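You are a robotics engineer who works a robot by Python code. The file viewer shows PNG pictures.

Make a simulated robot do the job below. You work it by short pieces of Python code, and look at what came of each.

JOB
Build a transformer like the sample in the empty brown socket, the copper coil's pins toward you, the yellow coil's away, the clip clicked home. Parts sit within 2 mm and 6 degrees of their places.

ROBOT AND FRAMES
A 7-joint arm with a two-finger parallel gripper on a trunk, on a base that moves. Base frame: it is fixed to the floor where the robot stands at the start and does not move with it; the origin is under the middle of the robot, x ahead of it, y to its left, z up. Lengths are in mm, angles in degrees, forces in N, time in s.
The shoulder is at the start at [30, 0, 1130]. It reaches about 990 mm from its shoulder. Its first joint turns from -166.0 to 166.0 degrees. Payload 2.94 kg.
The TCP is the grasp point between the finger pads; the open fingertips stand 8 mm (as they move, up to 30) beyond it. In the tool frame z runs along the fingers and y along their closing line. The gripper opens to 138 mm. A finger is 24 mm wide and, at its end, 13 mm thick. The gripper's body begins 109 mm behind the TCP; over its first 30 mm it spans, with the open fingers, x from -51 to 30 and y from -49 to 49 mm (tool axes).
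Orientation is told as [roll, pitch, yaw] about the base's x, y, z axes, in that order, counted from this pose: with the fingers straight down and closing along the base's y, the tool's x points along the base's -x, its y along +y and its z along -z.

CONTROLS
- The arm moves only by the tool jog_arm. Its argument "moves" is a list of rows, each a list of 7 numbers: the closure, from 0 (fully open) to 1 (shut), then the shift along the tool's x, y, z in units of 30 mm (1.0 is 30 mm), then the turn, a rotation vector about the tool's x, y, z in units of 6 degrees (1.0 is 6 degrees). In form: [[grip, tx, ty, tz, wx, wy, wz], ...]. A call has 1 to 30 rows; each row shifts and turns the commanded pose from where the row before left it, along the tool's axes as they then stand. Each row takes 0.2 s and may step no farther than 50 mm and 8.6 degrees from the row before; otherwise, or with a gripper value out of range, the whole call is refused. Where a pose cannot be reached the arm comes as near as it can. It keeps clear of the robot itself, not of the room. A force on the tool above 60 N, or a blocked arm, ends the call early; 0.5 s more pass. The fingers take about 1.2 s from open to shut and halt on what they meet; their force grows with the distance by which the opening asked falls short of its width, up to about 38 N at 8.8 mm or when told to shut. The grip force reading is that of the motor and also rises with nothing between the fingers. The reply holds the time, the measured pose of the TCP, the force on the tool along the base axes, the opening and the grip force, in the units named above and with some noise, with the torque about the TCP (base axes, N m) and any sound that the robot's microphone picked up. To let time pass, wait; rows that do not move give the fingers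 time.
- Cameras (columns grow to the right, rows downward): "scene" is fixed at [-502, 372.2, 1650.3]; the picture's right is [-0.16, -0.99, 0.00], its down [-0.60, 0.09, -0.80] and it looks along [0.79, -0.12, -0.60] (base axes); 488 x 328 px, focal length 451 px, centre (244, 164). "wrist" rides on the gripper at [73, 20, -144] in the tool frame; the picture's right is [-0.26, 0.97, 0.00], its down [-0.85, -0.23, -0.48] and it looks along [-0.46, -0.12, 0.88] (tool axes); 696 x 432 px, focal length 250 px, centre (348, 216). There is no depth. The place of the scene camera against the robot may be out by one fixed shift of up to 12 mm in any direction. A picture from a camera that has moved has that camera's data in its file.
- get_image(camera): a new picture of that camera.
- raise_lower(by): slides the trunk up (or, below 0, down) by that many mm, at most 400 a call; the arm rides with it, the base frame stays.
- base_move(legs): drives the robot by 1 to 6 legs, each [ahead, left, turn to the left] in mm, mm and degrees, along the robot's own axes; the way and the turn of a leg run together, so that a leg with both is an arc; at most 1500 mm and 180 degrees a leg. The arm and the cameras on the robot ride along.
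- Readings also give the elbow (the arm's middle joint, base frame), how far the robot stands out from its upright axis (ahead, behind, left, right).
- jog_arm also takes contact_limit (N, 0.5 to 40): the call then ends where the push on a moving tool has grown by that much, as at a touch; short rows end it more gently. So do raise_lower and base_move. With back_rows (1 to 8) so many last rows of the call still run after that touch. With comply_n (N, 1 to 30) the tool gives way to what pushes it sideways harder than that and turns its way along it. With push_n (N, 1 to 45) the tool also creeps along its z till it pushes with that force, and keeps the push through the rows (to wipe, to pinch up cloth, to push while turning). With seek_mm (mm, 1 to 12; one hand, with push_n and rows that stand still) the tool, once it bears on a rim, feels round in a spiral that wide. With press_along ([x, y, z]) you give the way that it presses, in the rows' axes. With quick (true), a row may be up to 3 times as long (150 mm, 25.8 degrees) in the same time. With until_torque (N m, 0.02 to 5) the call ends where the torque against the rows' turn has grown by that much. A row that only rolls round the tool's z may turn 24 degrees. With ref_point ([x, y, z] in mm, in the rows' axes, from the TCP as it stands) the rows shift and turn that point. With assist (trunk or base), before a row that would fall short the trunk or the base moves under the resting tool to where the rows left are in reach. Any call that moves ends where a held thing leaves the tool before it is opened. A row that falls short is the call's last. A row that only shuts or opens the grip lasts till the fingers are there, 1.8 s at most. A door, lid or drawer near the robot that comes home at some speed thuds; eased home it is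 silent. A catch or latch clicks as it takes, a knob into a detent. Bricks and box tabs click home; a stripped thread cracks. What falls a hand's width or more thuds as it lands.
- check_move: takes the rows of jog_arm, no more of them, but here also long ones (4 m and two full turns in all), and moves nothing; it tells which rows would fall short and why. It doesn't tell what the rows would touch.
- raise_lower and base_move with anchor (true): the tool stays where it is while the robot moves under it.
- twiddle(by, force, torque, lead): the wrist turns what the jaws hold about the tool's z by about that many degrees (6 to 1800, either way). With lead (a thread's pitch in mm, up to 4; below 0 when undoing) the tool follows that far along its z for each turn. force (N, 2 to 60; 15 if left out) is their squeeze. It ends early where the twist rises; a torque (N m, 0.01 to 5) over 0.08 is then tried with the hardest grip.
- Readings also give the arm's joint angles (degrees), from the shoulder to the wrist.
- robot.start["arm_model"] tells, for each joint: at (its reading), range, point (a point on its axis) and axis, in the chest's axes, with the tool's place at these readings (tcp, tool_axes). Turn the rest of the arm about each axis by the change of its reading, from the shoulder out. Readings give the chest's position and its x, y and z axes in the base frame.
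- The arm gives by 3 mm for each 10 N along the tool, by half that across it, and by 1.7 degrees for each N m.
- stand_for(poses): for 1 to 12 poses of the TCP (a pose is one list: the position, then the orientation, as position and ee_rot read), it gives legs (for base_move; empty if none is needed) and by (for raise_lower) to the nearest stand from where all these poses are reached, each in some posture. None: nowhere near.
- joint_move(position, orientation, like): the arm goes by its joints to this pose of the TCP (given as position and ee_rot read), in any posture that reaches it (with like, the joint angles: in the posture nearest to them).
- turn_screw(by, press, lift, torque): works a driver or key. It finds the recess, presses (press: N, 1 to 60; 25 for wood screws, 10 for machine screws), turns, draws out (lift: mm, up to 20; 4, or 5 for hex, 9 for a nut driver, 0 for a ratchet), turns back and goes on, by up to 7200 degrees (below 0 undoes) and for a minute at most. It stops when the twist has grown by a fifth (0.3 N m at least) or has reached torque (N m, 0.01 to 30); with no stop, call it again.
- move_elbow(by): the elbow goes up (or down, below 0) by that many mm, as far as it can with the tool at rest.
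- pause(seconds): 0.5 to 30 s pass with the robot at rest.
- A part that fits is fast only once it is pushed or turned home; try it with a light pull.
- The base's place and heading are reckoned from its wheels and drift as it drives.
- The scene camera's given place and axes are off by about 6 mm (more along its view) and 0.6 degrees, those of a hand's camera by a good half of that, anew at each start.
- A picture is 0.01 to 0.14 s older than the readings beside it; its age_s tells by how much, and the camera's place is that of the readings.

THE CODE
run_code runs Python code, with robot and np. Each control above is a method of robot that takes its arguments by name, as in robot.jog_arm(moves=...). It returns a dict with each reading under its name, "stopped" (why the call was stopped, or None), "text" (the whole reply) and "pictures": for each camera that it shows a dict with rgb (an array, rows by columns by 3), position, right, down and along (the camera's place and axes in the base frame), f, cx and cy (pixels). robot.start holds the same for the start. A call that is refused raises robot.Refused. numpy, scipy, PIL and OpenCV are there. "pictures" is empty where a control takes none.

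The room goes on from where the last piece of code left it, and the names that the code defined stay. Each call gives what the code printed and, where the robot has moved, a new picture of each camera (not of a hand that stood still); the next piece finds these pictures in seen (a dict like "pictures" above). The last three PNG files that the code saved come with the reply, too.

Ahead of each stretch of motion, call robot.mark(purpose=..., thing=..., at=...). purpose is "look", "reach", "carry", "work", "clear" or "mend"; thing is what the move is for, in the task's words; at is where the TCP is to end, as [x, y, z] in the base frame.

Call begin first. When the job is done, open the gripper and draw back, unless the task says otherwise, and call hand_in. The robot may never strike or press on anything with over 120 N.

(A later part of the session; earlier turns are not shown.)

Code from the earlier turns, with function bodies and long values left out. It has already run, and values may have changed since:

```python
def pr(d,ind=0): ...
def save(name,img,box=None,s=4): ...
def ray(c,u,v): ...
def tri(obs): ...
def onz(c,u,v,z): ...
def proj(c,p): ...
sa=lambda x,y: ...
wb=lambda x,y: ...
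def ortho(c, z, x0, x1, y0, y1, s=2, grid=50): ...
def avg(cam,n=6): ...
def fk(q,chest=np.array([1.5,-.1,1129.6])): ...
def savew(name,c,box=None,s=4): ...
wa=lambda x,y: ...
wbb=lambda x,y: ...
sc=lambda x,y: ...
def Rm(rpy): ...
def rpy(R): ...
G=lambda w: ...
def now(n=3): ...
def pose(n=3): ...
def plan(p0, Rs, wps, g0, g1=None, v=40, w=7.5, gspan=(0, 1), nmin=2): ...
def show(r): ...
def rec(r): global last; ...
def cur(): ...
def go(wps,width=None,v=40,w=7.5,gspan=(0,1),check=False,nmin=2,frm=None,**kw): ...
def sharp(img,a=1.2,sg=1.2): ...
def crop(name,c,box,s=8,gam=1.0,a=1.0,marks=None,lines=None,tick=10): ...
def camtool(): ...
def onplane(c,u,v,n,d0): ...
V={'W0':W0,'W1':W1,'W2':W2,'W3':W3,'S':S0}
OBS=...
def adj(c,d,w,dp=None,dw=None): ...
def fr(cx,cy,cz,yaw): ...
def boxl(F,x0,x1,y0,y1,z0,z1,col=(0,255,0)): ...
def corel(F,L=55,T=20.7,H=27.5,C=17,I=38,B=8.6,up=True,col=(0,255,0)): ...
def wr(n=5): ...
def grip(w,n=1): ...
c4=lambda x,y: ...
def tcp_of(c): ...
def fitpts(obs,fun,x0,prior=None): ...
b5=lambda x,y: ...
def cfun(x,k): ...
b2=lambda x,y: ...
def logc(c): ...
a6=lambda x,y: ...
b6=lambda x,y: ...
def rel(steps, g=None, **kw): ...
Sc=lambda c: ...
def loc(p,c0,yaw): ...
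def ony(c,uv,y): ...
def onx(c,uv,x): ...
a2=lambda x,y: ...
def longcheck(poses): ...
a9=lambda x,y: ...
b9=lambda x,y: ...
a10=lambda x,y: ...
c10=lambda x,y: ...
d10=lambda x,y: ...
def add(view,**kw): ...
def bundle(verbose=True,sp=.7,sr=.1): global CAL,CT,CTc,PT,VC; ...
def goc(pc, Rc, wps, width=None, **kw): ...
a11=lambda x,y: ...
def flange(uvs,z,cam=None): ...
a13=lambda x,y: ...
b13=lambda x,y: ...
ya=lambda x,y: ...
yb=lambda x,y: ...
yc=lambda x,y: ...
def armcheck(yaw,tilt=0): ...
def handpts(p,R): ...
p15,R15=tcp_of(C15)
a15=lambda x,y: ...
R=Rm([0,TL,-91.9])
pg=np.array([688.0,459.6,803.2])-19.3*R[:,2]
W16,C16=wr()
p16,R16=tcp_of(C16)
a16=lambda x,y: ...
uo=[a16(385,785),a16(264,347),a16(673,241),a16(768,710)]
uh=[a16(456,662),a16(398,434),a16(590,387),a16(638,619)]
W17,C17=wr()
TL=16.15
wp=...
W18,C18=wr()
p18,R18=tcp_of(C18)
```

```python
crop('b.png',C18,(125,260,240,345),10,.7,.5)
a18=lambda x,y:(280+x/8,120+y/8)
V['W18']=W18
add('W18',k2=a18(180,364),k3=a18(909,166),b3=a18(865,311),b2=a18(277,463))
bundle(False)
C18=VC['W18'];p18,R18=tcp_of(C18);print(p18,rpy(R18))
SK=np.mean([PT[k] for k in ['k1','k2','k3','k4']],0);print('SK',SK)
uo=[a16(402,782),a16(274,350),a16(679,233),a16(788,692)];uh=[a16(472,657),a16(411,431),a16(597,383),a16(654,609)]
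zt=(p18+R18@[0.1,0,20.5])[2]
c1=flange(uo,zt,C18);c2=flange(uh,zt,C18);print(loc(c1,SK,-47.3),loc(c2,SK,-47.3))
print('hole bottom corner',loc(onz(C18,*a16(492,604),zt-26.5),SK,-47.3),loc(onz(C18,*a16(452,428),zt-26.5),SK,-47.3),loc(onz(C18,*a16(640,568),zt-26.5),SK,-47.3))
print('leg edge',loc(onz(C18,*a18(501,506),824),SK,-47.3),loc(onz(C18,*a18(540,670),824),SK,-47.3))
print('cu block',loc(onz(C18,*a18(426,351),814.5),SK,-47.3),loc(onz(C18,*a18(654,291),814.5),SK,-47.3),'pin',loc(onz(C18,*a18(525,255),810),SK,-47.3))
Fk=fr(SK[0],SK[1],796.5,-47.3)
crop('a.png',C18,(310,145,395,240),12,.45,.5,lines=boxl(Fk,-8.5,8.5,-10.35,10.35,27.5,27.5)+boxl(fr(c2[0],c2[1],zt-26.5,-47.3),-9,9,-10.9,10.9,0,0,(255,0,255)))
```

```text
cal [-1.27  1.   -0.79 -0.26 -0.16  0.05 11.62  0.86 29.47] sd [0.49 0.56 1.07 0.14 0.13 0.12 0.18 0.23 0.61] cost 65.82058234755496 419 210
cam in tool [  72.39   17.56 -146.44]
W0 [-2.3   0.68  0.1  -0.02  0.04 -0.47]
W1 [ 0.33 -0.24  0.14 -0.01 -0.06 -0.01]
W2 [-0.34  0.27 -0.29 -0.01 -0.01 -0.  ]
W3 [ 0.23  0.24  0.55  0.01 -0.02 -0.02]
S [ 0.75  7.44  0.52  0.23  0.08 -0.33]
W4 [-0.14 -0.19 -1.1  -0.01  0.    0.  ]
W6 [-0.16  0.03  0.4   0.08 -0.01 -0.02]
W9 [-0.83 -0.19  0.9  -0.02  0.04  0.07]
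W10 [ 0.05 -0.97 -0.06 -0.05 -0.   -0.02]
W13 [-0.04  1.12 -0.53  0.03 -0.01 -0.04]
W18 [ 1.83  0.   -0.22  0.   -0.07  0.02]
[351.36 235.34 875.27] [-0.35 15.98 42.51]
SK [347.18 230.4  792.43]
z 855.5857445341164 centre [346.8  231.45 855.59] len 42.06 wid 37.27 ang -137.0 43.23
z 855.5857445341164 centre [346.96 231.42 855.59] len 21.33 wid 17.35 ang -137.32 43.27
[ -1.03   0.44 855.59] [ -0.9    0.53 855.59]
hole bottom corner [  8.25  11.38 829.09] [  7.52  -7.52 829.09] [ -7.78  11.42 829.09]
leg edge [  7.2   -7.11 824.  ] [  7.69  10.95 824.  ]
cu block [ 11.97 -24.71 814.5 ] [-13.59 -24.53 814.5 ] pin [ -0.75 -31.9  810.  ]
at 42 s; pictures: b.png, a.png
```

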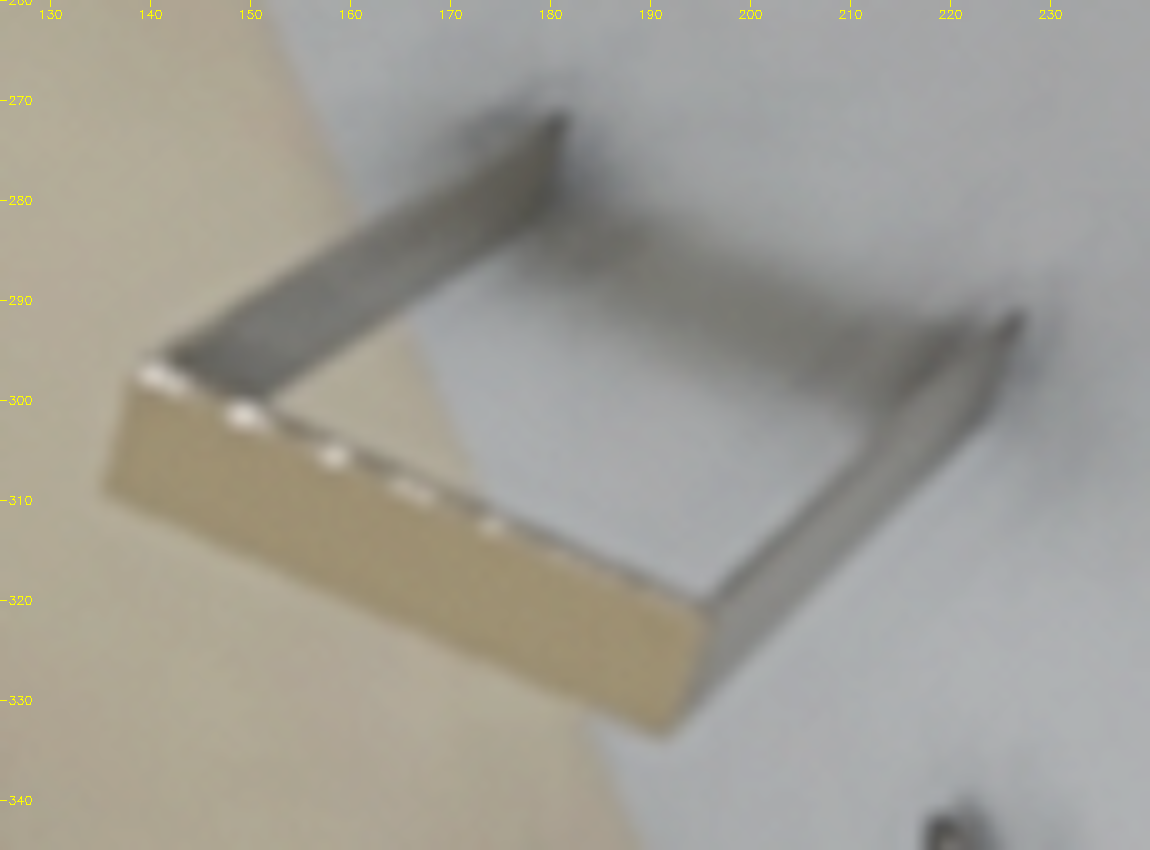

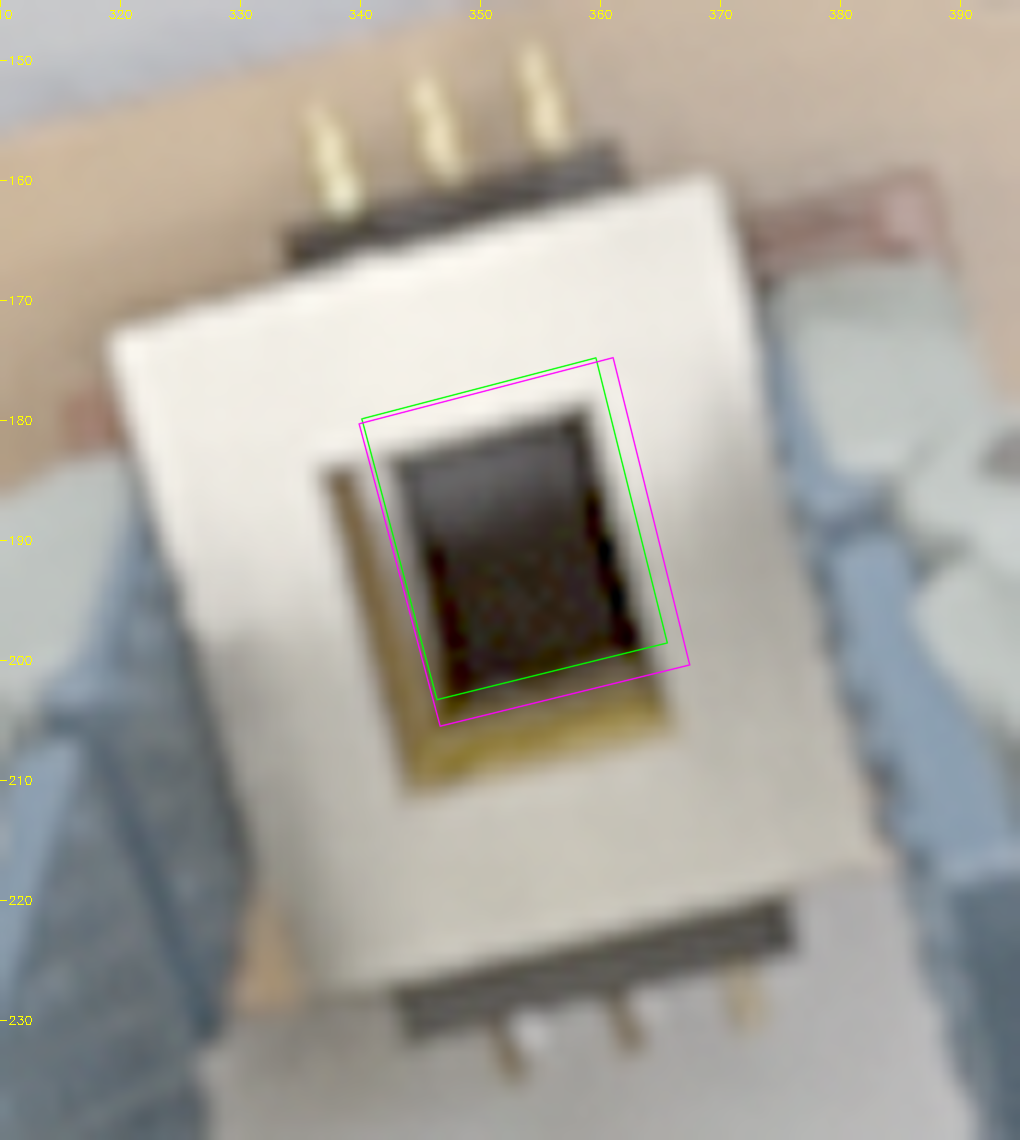

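```python
r=rel([[.1,-.25,-2],[0,0,-1.5],[0,0,-1.5],[0,0,-1.5],[0,0,-2],[0,0,-2],[0,0,-1.5],[0,0,-1.2],[0,0,-1],[0,0,-1],[0,0,-1],[0,0,-1],[0,0,-1]],contact_limit=4)
W19,C19=wr();logc(W19);print(tcp_of(C19)[0])
crop('a.png',C19,(280,120,420,260),8,.6,.5)
```

```text
stopped stopped in row 12: the force on the tool changed by as much as was asked; the commanded pose now lies on the row's line, as far along as the tool got
t: 44.5
position: [351.2, 235.5, 861.2]
ee_rot: [-0.2, 16.1, 42.5]
force: [-1.2, 0.2, -1.0]
wrist_torque: [-0.01, 0.01, 0.0]
width: 35.9
finger_force: 22.4
joint angles: [12.4, 28.8, 2.7, 127.3, -6.9, 39.9, -4.6]
joints allow a turn about the tool's z of: [240.0, -220.0]
trunk travel left (down, up): [-350.0, 104.0]
chest position: [66.0, 69.7, 1130.3]
stopped in row 12: the force on the tool changed by as much as was asked; the commanded pose now lies on the row's line, as far along as the tool got
[350.45 235.46 862.13]
at 44 s; pictures: scene, wrist, a.png
```

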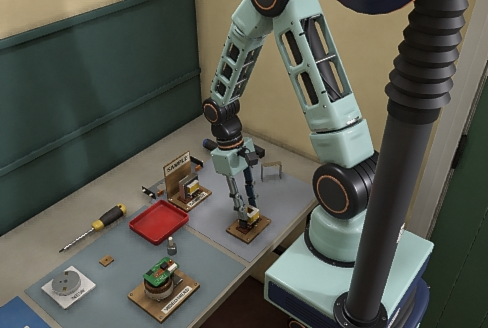

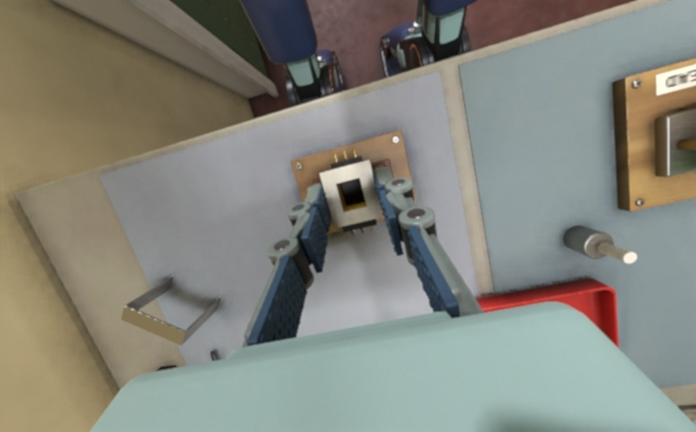

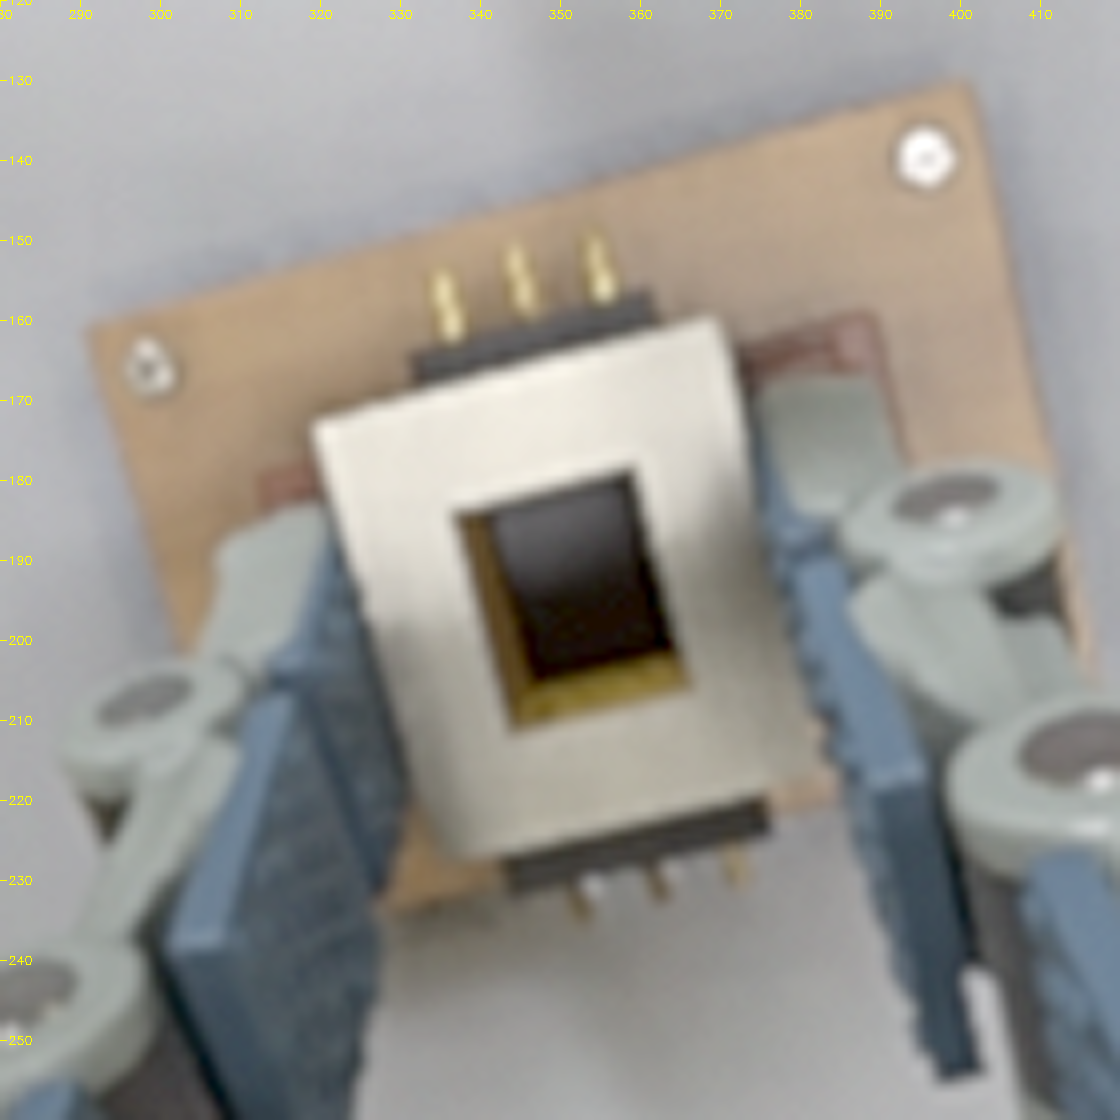

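```python
robot.mark(purpose="clear",thing="yellow coil",at=[354,238,890])
r=grip(47)
W20,C20=wr()
B=(PT['B1']+PT['B4'])/2;d=PT['B4']-PT['B2'];print(B,np.degrees(np.arctan2(d[1],d[0])))
wp=[([354,237,888],[0,15,42.5]),([480,205,905],[0,7,41]),([620,162,890],[0,1,38.5]),([B[0],B[1],858],[0,0,38])]
go(wp,check=True)
robot.mark(purpose="reach",thing="upper E core",at=[float(B[0]),float(B[1]),828])
r=go(wp,38,gspan=(.3,.8))
W21,C21=wr();logc(W21);p21,R21=tcp_of(C21);print(p21,rpy(R21))
crop('a.png',C21,(295,125,415,255),9,.55,.5)
```

```text
stopped None
t: 45.0
position: [351.2, 235.4, 861.2]
ee_rot: [-0.2, 16.1, 42.5]
force: [0.3, 0.3, 0.7]
mean force: [0.23, 0.1, 0.23]
wrist_torque: [0.03, 0.02, -0.01]
width: 47.7
finger_force: 0.0
joint angles: [12.4, 28.8, 2.8, 127.3, -6.9, 39.9, -4.7]
joints allow a turn about the tool's z of: [240.0, -220.0]
trunk travel left (down, up): [-350.0, 104.0]
chest position: [66.0, 69.7, 1130.3]
[675.14 148.55 804.85] 37.98877222122922
12 every row is in reach
stopped None
t: 47.9
position: [675.0, 148.4, 857.9]
ee_rot: [0.5, 0.1, 38.3]
force: [0.3, 0.1, -0.3]
wrist_torque: [-0.03, -0.03, 0.0]
width: 38.5
finger_force: 0.0
joint angles: [36.9, 51.4, 1.4, 78.5, -1.0, 50.4, -31.9]
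joints allow a turn about the tool's z of: [240.0, -170.0]
trunk travel left (down, up): [-350.0, 104.0]
chest position: [65.9, 69.8, 1130.3]
[674.83 148.23 857.65] [ 0.39  0.13 38.24]
at 48 s; pictures: scene, wrist, a.png
```

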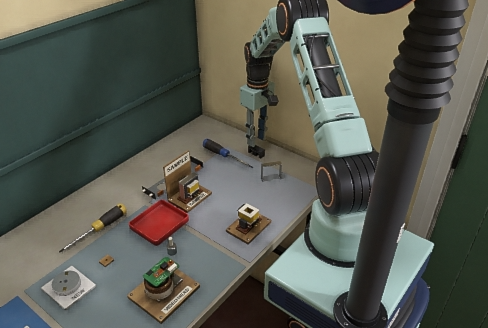

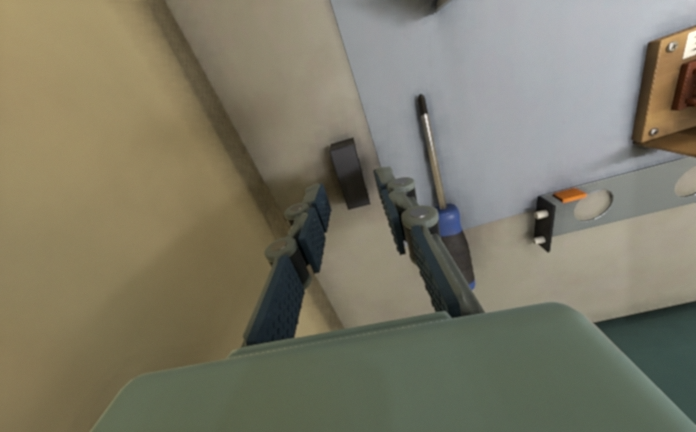

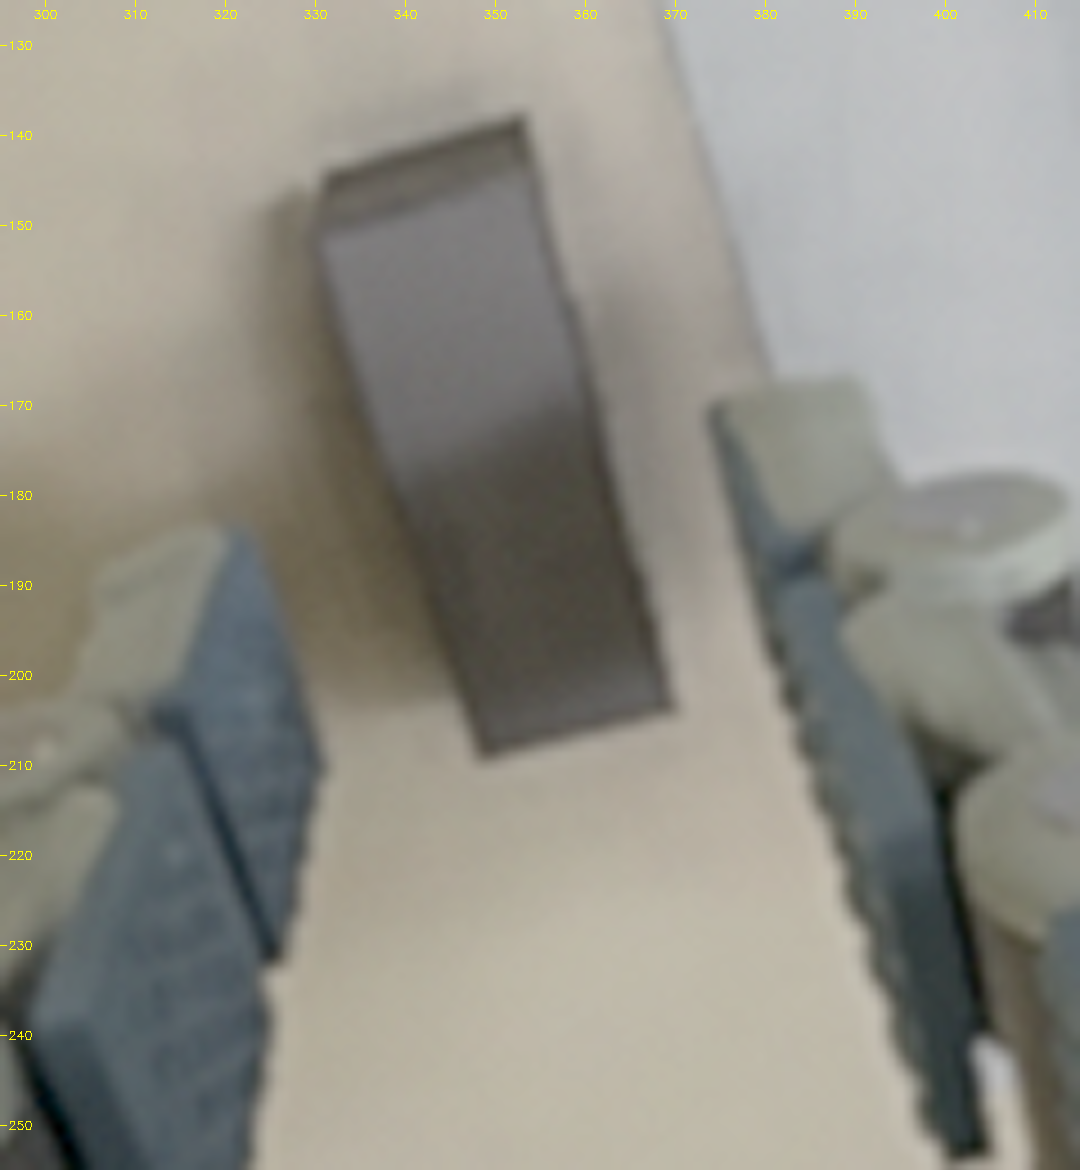

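```python
a21=lambda x,y:(295+x/9,125+y/9)
V['W21']=W21
add('W21',B2=a21(311,238),B4=a21(479,764),B5=a21(526,113),tip=(421,94.5))
add('W21',B6=a21(679,713));add('W4',B6=c4(586,724));add('W3',B6=(314.5,169.7))
OBS.pop('B3',None)
c18=lambda x,y:(125+x/10,260+y/10)
add('W18',cl1=c18(667,743),cl2=c18(100,492),cl3=c18(715,612),cl4=c18(133,368),cl5=c18(1026,312),cl6=c18(570,108))
c3=lambda x,y:(55+x/6,y/6)
add('W3',cl3=c3(283,35),cl4=c3(70,503),cl5=c3(650,143))
OBS.pop('cl6')
crop('a.png',C21,(405,0,465,125),8,.6,.5)
bundle(False)
for k in ['B1','B2','B4','B5','B6','cl1','cl2','cl3','cl4','cl5','mat','tip']: print(k,PT[k],{v:round(float(np.linalg.norm(proj(VC[v],PT[k])-uv)),1) for v,uv in OBS[k].items()})
C21=VC['W21'];p21,R21=tcp_of(C21);print(p21)
ut=[a21(311,238),a21(479,764),a21(679,713),a21(528,178)]
for z in (803,805,807): flange(ut,z,C21)
```

```text
cal [-1.38  1.12 -0.41 -0.22 -0.14  0.07 11.61  0.83 29.53] sd [0.45 0.53 1.01 0.13 0.12 0.11 0.18 0.22 0.61] cost 70.62654024560763 449 225
cam in tool [  72.19   17.42 -146.19]
W0 [-2.34  0.5   0.03 -0.02  0.04 -0.45]
W1 [ 0.33 -0.29  0.17 -0.01 -0.06 -0.01]
W2 [-0.48  0.22 -0.29 -0.01 -0.   -0.01]
W3 [ 0.13  0.38  0.8  -0.   -0.   -0.04]
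S [ 0.24  2.41  0.28  0.51  0.05 -0.28]
W4 [-0.31 -0.11 -1.02 -0.01  0.01 -0.02]
W6 [-0.2   0.08  0.37  0.08 -0.01 -0.02]
W9 [-0.89 -0.15  0.87 -0.02  0.04  0.07]
W10 [ 0.03 -1.06  0.   -0.04 -0.01 -0.02]
W13 [ 0.    1.14 -0.54  0.03 -0.01 -0.03]
W18 [ 1.96 -0.15 -0.68  0.02 -0.02  0.01]
W21 [ 0.42  0.06  0.01 -0.   -0.03  0.02]
B1 [647.45 139.71 805.34] {'W3': 0.2, 'W4': 0.2}
B2 [660.07 123.35 804.44] {'W3': 0.2, 'W4': 0.1, 'W21': 0.2}
B4 [702.47 157.44 804.02] {'W4': 0.1, 'W1': 0.1, 'W21': 0.1}
B5 [647.28 139.07 779.11] {'W3': 0.4, 'W4': 0.4, 'W1': 0.7, 'W21': 0.3}
B6 [688.8  173.34 804.76] {'W21': 0.5, 'W4': 0.0, 'W3': 0.7}
cl1 [545.31 158.36 836.55] {'W1': 0.2, 'W3': 0.2, 'W18': 0.2}
cl2 [549.03  99.22 836.32] {'W1': 0.0, 'W3': 0.1, 'W18': 0.2}
cl3 [529.33 157.49 836.05] {'W18': 0.2, 'W3': 0.1}
cl4 [533.3   98.68 836.99] {'W18': 0.1, 'W3': 0.1}
cl5 [529.53 157.5  780.48] {'W18': 0.1, 'W3': 0.1}
mat [730.6  237.44 781.57] {'W1': 0.1, 'W3': 0.3, 'W4': 0.1}
tip [595.07 174.04 786.46] {'W1': 0.4, 'W2': 0.2, 'W3': 0.2, 'S': 0.1, 'W4': 0.3, 'W21': 0.0}
[675.37 148.32 857.66]
z 803 centre [675.3  148.49 803.  ] len 54.57 wid 20.27 ang 39.17 38.5
z 805 centre [674.63 148.18 805.  ] len 54.02 wid 20.07 ang 39.17 38.5
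z 807 centre [673.97 147.86 807.  ] len 53.48 wid 19.86 ang 39.17 38.5
at 48 s; pictures: a.png
```

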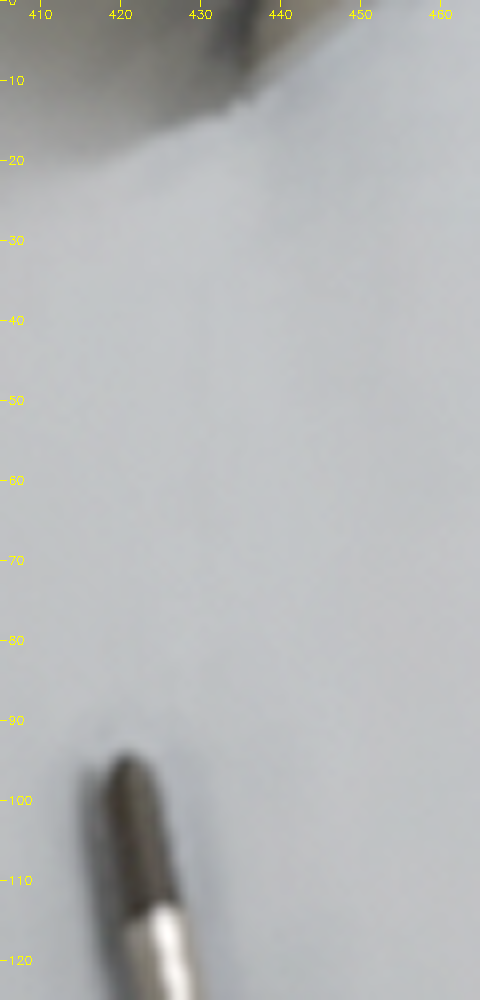

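```python
r=goc(p21,R21,[([674.8,148.3,826.8],[0,0,38.7])],32,v=14)
W22,C22=wr();logc(W22);p22,R22=tcp_of(C22);print(p22,rpy(R22))
crop('a.png',C22,(300,130,410,250),9,.55,.5)
```

```text
stopped None
t: 49.4
position: [674.4, 149.1, 826.8]
ee_rot: [-0.3, 0.2, 38.2]
force: [-0.1, 1.4, 0.1]
wrist_torque: [0.01, 0.0, 0.03]
width: 32.4
finger_force: 0.0
joint angles: [36.3, 54.2, 0.9, 78.8, -1.5, 47.1, -31.4]
joints allow a turn about the tool's z of: [240.0, -170.0]
trunk travel left (down, up): [-350.0, 104.0]
chest position: [66.0, 69.8, 1130.3]
[674.43 148.58 826.52] [-0.24  0.13 38.33]
at 49 s; pictures: scene, wrist, a.png
```

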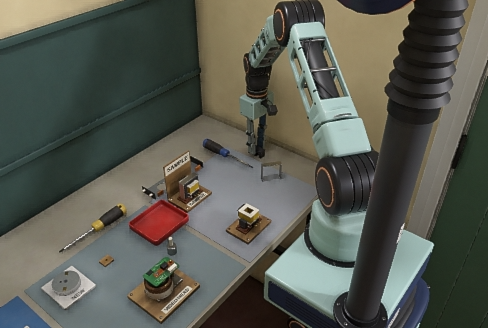

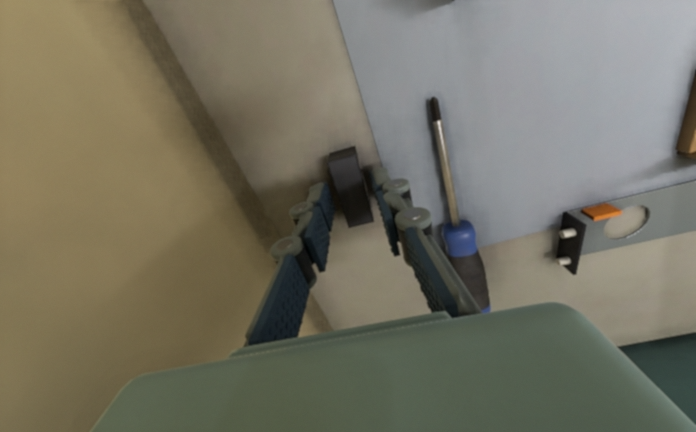

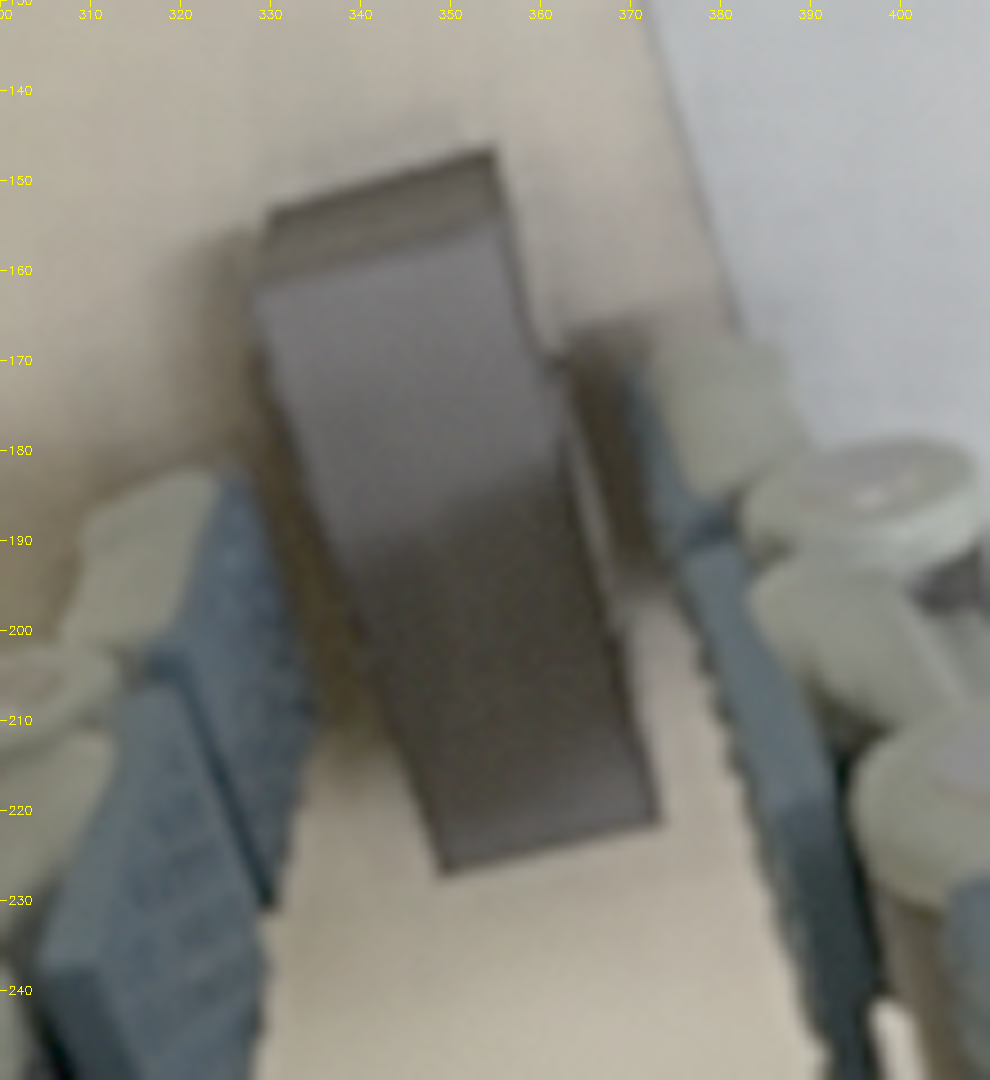

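```python
a22=lambda x,y:(300+x/9,130+y/9)
for z in (20,22,24): flange([a22(438,882),a22(250,292),a22(505,222),a22(666,823)],z)
r=grip(13)
W23,C23=wr();p23,R23=tcp_of(C23)
crop('a.png',C23,(300,130,410,250),9,.55,.5)
```

```text
z 20 centre [ 1.37  0.88 20.  ] len 53.59 wid 20.03 ang -0.21 -0.9
z 22 centre [ 0.52  0.68 22.  ] len 54.23 wid 20.27 ang -0.21 -0.9
z 24 centre [-0.33  0.48 24.  ] len 54.88 wid 20.52 ang -0.21 -0.9
stopped None
t: 50.2
position: [674.2, 149.5, 826.9]
ee_rot: [-0.3, -0.4, 38.4]
force: [-0.2, -0.1, 0.2]
mean force: [-0.09, -0.04, -0.01]
wrist_torque: [-0.03, -0.04, -0.01]
width: 21.4
finger_force: 29.9
joint angles: [36.5, 53.8, 1.0, 79.6, -1.4, 46.1, -31.5]
joints allow a turn about the tool's z of: [240.0, -170.0]
trunk travel left (down, up): [-350.0, 104.0]
chest position: [66.0, 69.7, 1130.3]
at 50 s; pictures: scene, wrist, a.png
```

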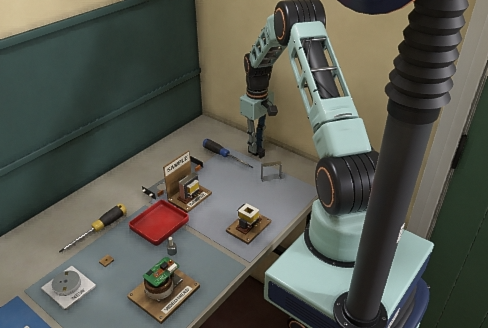

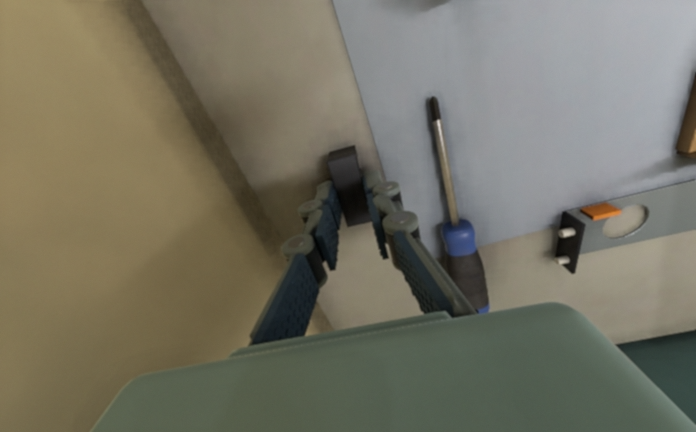

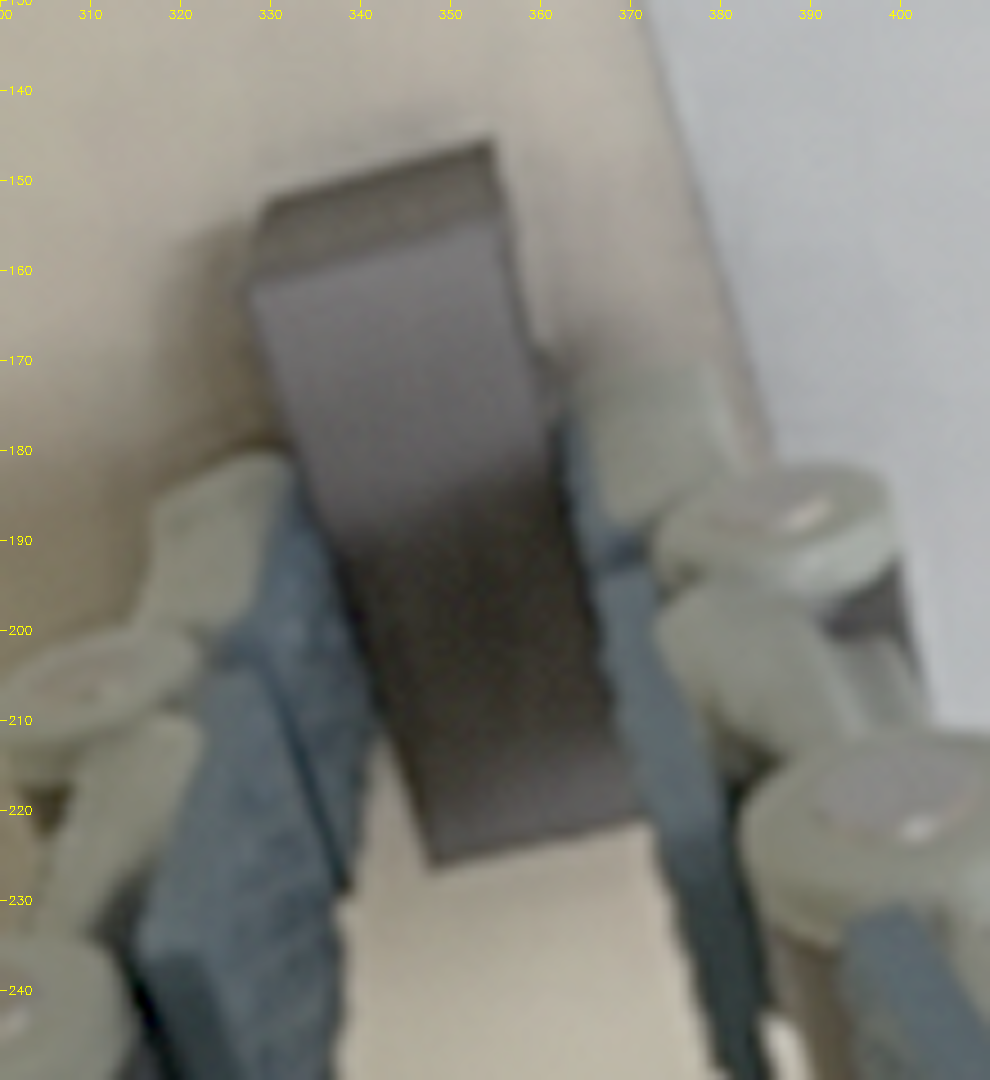

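```python
for z in (22,): flange([a22(427,873),a22(243,287),a22(504,215),a22(655,817)],z)
wp=[([672,152,865],[0,-.4,38]),([600,185,912],[0,-.4,18]),([440,222,918],[0,-.4,-25]),([347.6,230.3,896],[0,-.4,-47.3])]
go(wp,check=True,w=8)
robot.mark(purpose="carry",thing="upper E core",at=[347.6,230.3,873.5])
r=go(wp,w=8)
W24,C24=wr();logc(W24);p24,R24=tcp_of(C24);print(p24,rpy(R24))
crop('a.png',C24,(285,95,415,245),8,.55,.5)
crop('b.png',C24,(520,10,696,190),6,.6,.5)
```

```text
z 22 centre [ 1.27  0.23 22.  ] len 53.77 wid 20.45 ang 0.39 -0.49
14 every row is in reach
stopped None
t: 53.5
position: [347.9, 228.1, 898.2]
ee_rot: [-0.4, -0.3, -47.1]
force: [-0.1, -0.7, -0.8]
wrist_torque: [0.0, 0.0, -0.02]
width: 21.4
finger_force: 29.9
joint angles: [-3.9, 14.2, -18.4, 141.3, 9.3, 25.7, 66.4]
joints allow a turn about the tool's z of: [160.0, -310.0]
trunk travel left (down, up): [-350.0, 104.0]
chest position: [66.1, 69.7, 1130.3]
[349.72 228.42 897.86] [ -0.21  -0.31 -47.05]
at 53 s; pictures: scene, wrist, a.png, b.png
```

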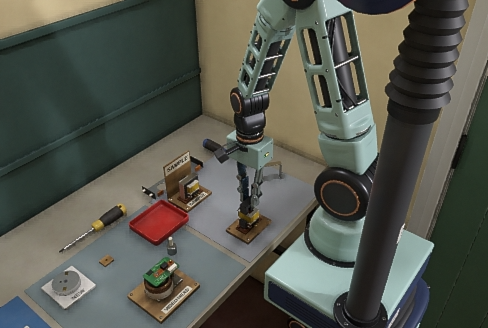

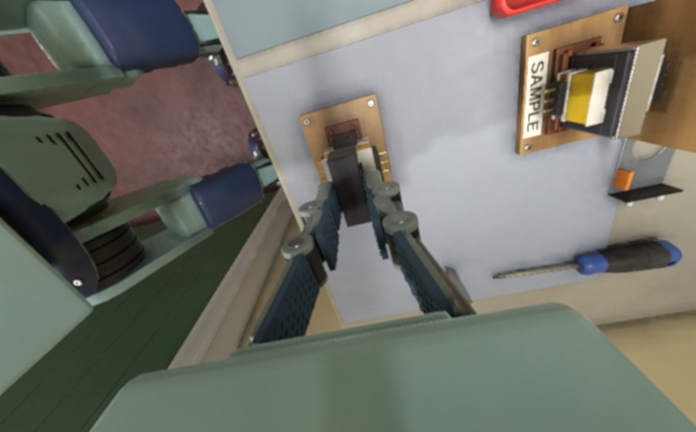

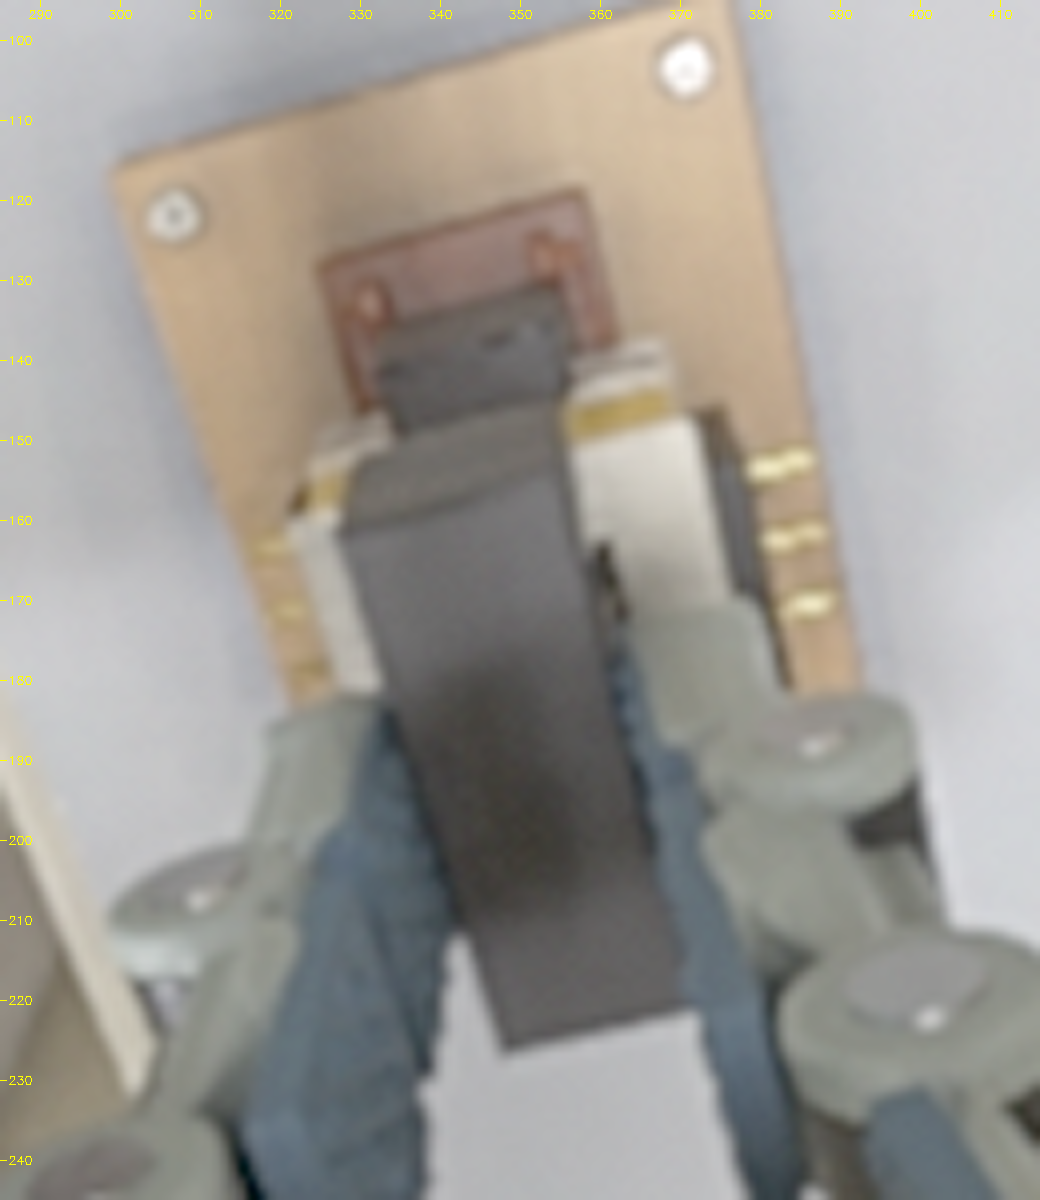

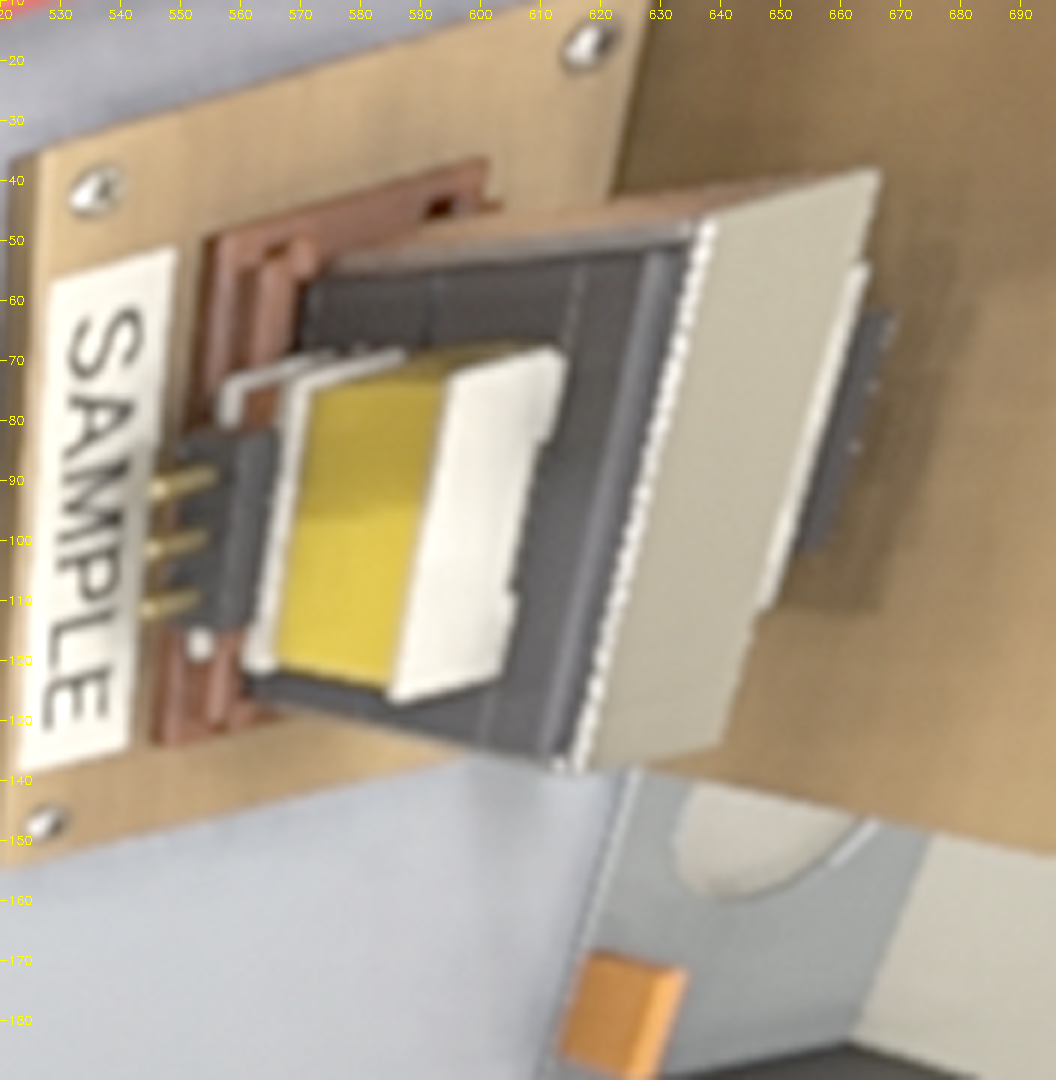

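```python
a24=lambda x,y:(285+x/8,95+y/8);b24=lambda x,y:(520+x/6,10+y/6)
V['W24']=W24
add('W24',k3=a24(174,216),k4=a24(686,67),b3=a24(315,262),b4=a24(586,183),m1=b24(97,190),m2=b24(591,46),m4=b24(47,822),y1=b24(388,703),y2=b24(449,378),sc2=b24(881,167),sc1=b24(722,743),pin1=b24(156,491),pin3=b24(146,610),tip=(492.5,276.3))
add('W24',sc3=b24(702,220),sc4=b24(568,774));add('W2',sc3=a2(862,610),sc4=a2(336,975))
bundle(False)
for k in ['sc1','sc2','sc3','sc4','y1','y2']: print(k,loc(PT[k],np.mean([PT[k] for k in ['m1','m2','m3','m4']],0),-47.5),{v:round(float(np.linalg.norm(proj(VC[v],PT[k])-uv)),1) for v,uv in OBS[k].items()})
C24=VC['W24'];p24,R24=tcp_of(C24);print(p24,rpy(R24))
SK=np.mean([PT[k] for k in ['k1','k2','k3','k4']],0);print('SK',SK)
lk=lambda uv,z:loc(onz(C24,*uv,z),SK,-47.3)
zt=p24[2]-22.3
print('upper top',lk(a24(502,1055),zt),lk(a24(340,535),zt),lk(a24(573,470),zt),'bottom',lk(a24(358,459),zt-27.5),lk(a24(562,398),zt-27.5))
print('lower top',lk(a24(378,368),823.7),lk(a24(562,318),823.7))
print('yellow top',lk(a24(288,517),841.3),lk(a24(696,415),841.3),'hole',lk(a24(608,537),841.3))
print('cu bottom',lk(a24(318,427),805),lk(a24(666,337),805))
crop('a.png',C24,(312,122,392,182),14,.5,.7)
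```

```text
cal [-1.6   1.08 -0.76 -0.26 -0.1   0.12 11.61  0.86 29.46] sd [0.41 0.52 0.99 0.12 0.11 0.1  0.18 0.22 0.61] cost 78.92583927137217 491 237
cam in tool [  72.43   17.27 -146.45]
W0 [-2.45  0.39 -0.03 -0.03  0.05 -0.44]
W1 [ 0.39 -0.34  0.07 -0.03 -0.06 -0.01]
W2 [-0.25  0.22 -0.21  0.01  0.01 -0.02]
W3 [ 0.14  0.33  1.03 -0.    0.   -0.03]
S [ 1.55  7.01  0.79  0.3   0.11 -0.37]
W4 [-0.24 -0.13 -0.85 -0.01  0.   -0.01]
W6 [-0.07  0.14  0.46  0.08 -0.01 -0.02]
W9 [-0.68 -0.16  0.97  0.    0.05  0.06]
W10 [ 0.15 -0.85 -0.02 -0.05 -0.01 -0.01]
W13 [ 0.02  1.16 -0.46  0.03 -0.01 -0.03]
W18 [ 1.99 -0.09 -0.71  0.03 -0.02  0.02]
W21 [ 0.38  0.04  0.04 -0.   -0.03  0.02]
W24 [-0.92 -0.1   0.02 -0.05 -0.02 -0.01]
sc1 [ 30.22  10.13 853.42] {'W1': 0.5, 'W2': 0.2, 'W24': 0.0}
sc2 [-29.85   8.3  854.44] {'W1': 0.4, 'W2': 0.3, 'W24': 0.1}
sc3 [-29.8   -9.41 855.64] {'W24': 0.0, 'W2': 0.0}
sc4 [ 31.22  -3.59 849.49] {'W24': 0.2, 'W2': 0.4}
y1 [ 18.59 -21.33 843.17] {'W6': 0.9, 'W2': 0.6, 'W1': 1.1, 'W9': 0.2, 'W24': 0.6}
y2 [-18.62 -22.3  843.86] {'W6': 0.1, 'W2': 0.2, 'W1': 0.5, 'W24': 0.3}
[348.77 228.16 897.99] [ -0.24  -0.35 -47.07]
SK [347.21 230.44 792.55]
upper top [ 29.   -10.41 875.69] [-25.09 -10.18 875.69] [-25.33  10.49 875.69] bottom [-24.45 -10.68 848.19] [-24.97  10.08 848.19]
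lower top [-27.51  -9.18 823.7 ] [-27.42  11.26 823.7 ]
yellow top [-18.97 -20.38 841.3 ] [-18.24  22.38 841.3 ] hole [ -8.38  10.91 841.3 ]
cu bottom [-19.12 -20.29 805.  ] [-18.53  21.89 805.  ]
at 53 s; pictures: a.png
```

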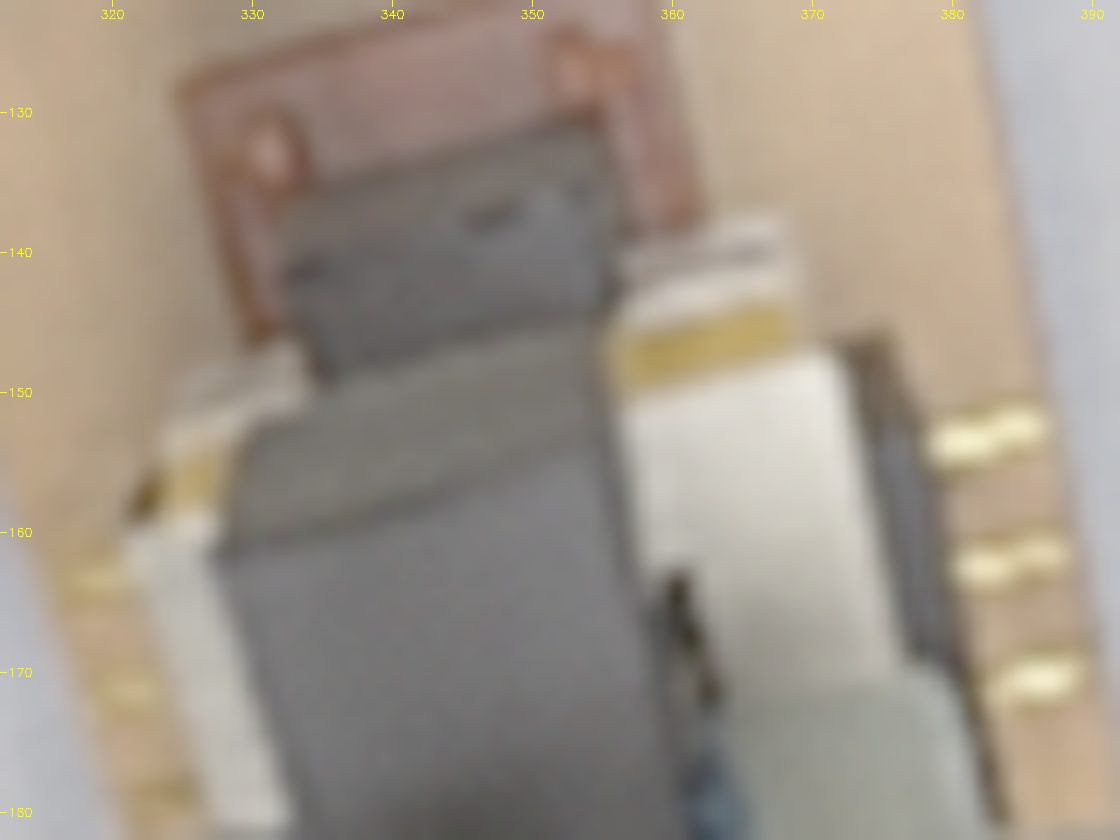

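```python
r=rel([[-.5,1.7,-1.5,-.15],[-.18,.67,-1.5,-.1],[0,0,-1.5],[0,0,-1.5],[0,0,-1.5],[0,0,-1.5],[0,0,-2],[0,0,-3],[0,0,-3],[0,0,-2.5],[0,0,-2],[0,0,-1.5],[0,0,-1.2],[0,0,-1],[0,0,-1],[0,0,-1],[0,0,-1],[0,0,-1]],contact_limit=5)
W25,C25=wr();logc(W25);p25,R25=tcp_of(C25);print(p25,rpy(R25))
crop('a.png',C25,(285,95,415,245),8,.55,.5)
```

```text
stopped stopped in row 7: the force on the tool changed by as much as was asked; the commanded pose now lies on the row's line, as far along as the tool got
t: 55.4
position: [349.2, 231.4, 888.0]
ee_rot: [-0.4, -0.3, -47.6]
force: [0.5, -0.4, -0.3]
wrist_torque: [0.01, 0.01, 0.03]
width: 21.4
finger_force: 29.9
joint angles: [-3.6, 15.9, -17.6, 141.3, 10.7, 24.1, 66.1]
joints allow a turn about the tool's z of: [160.0, -310.0]
trunk travel left (down, up): [-350.0, 104.0]
chest position: [66.1, 69.8, 1130.3]
stopped in row 7: the force on the tool changed by as much as was asked; the commanded pose now lies on the row's line, as far along as the tool got
[349.89 231.34 888.14] [ -0.3   -0.32 -47.53]
at 55 s; pictures: scene, wrist, a.png
```

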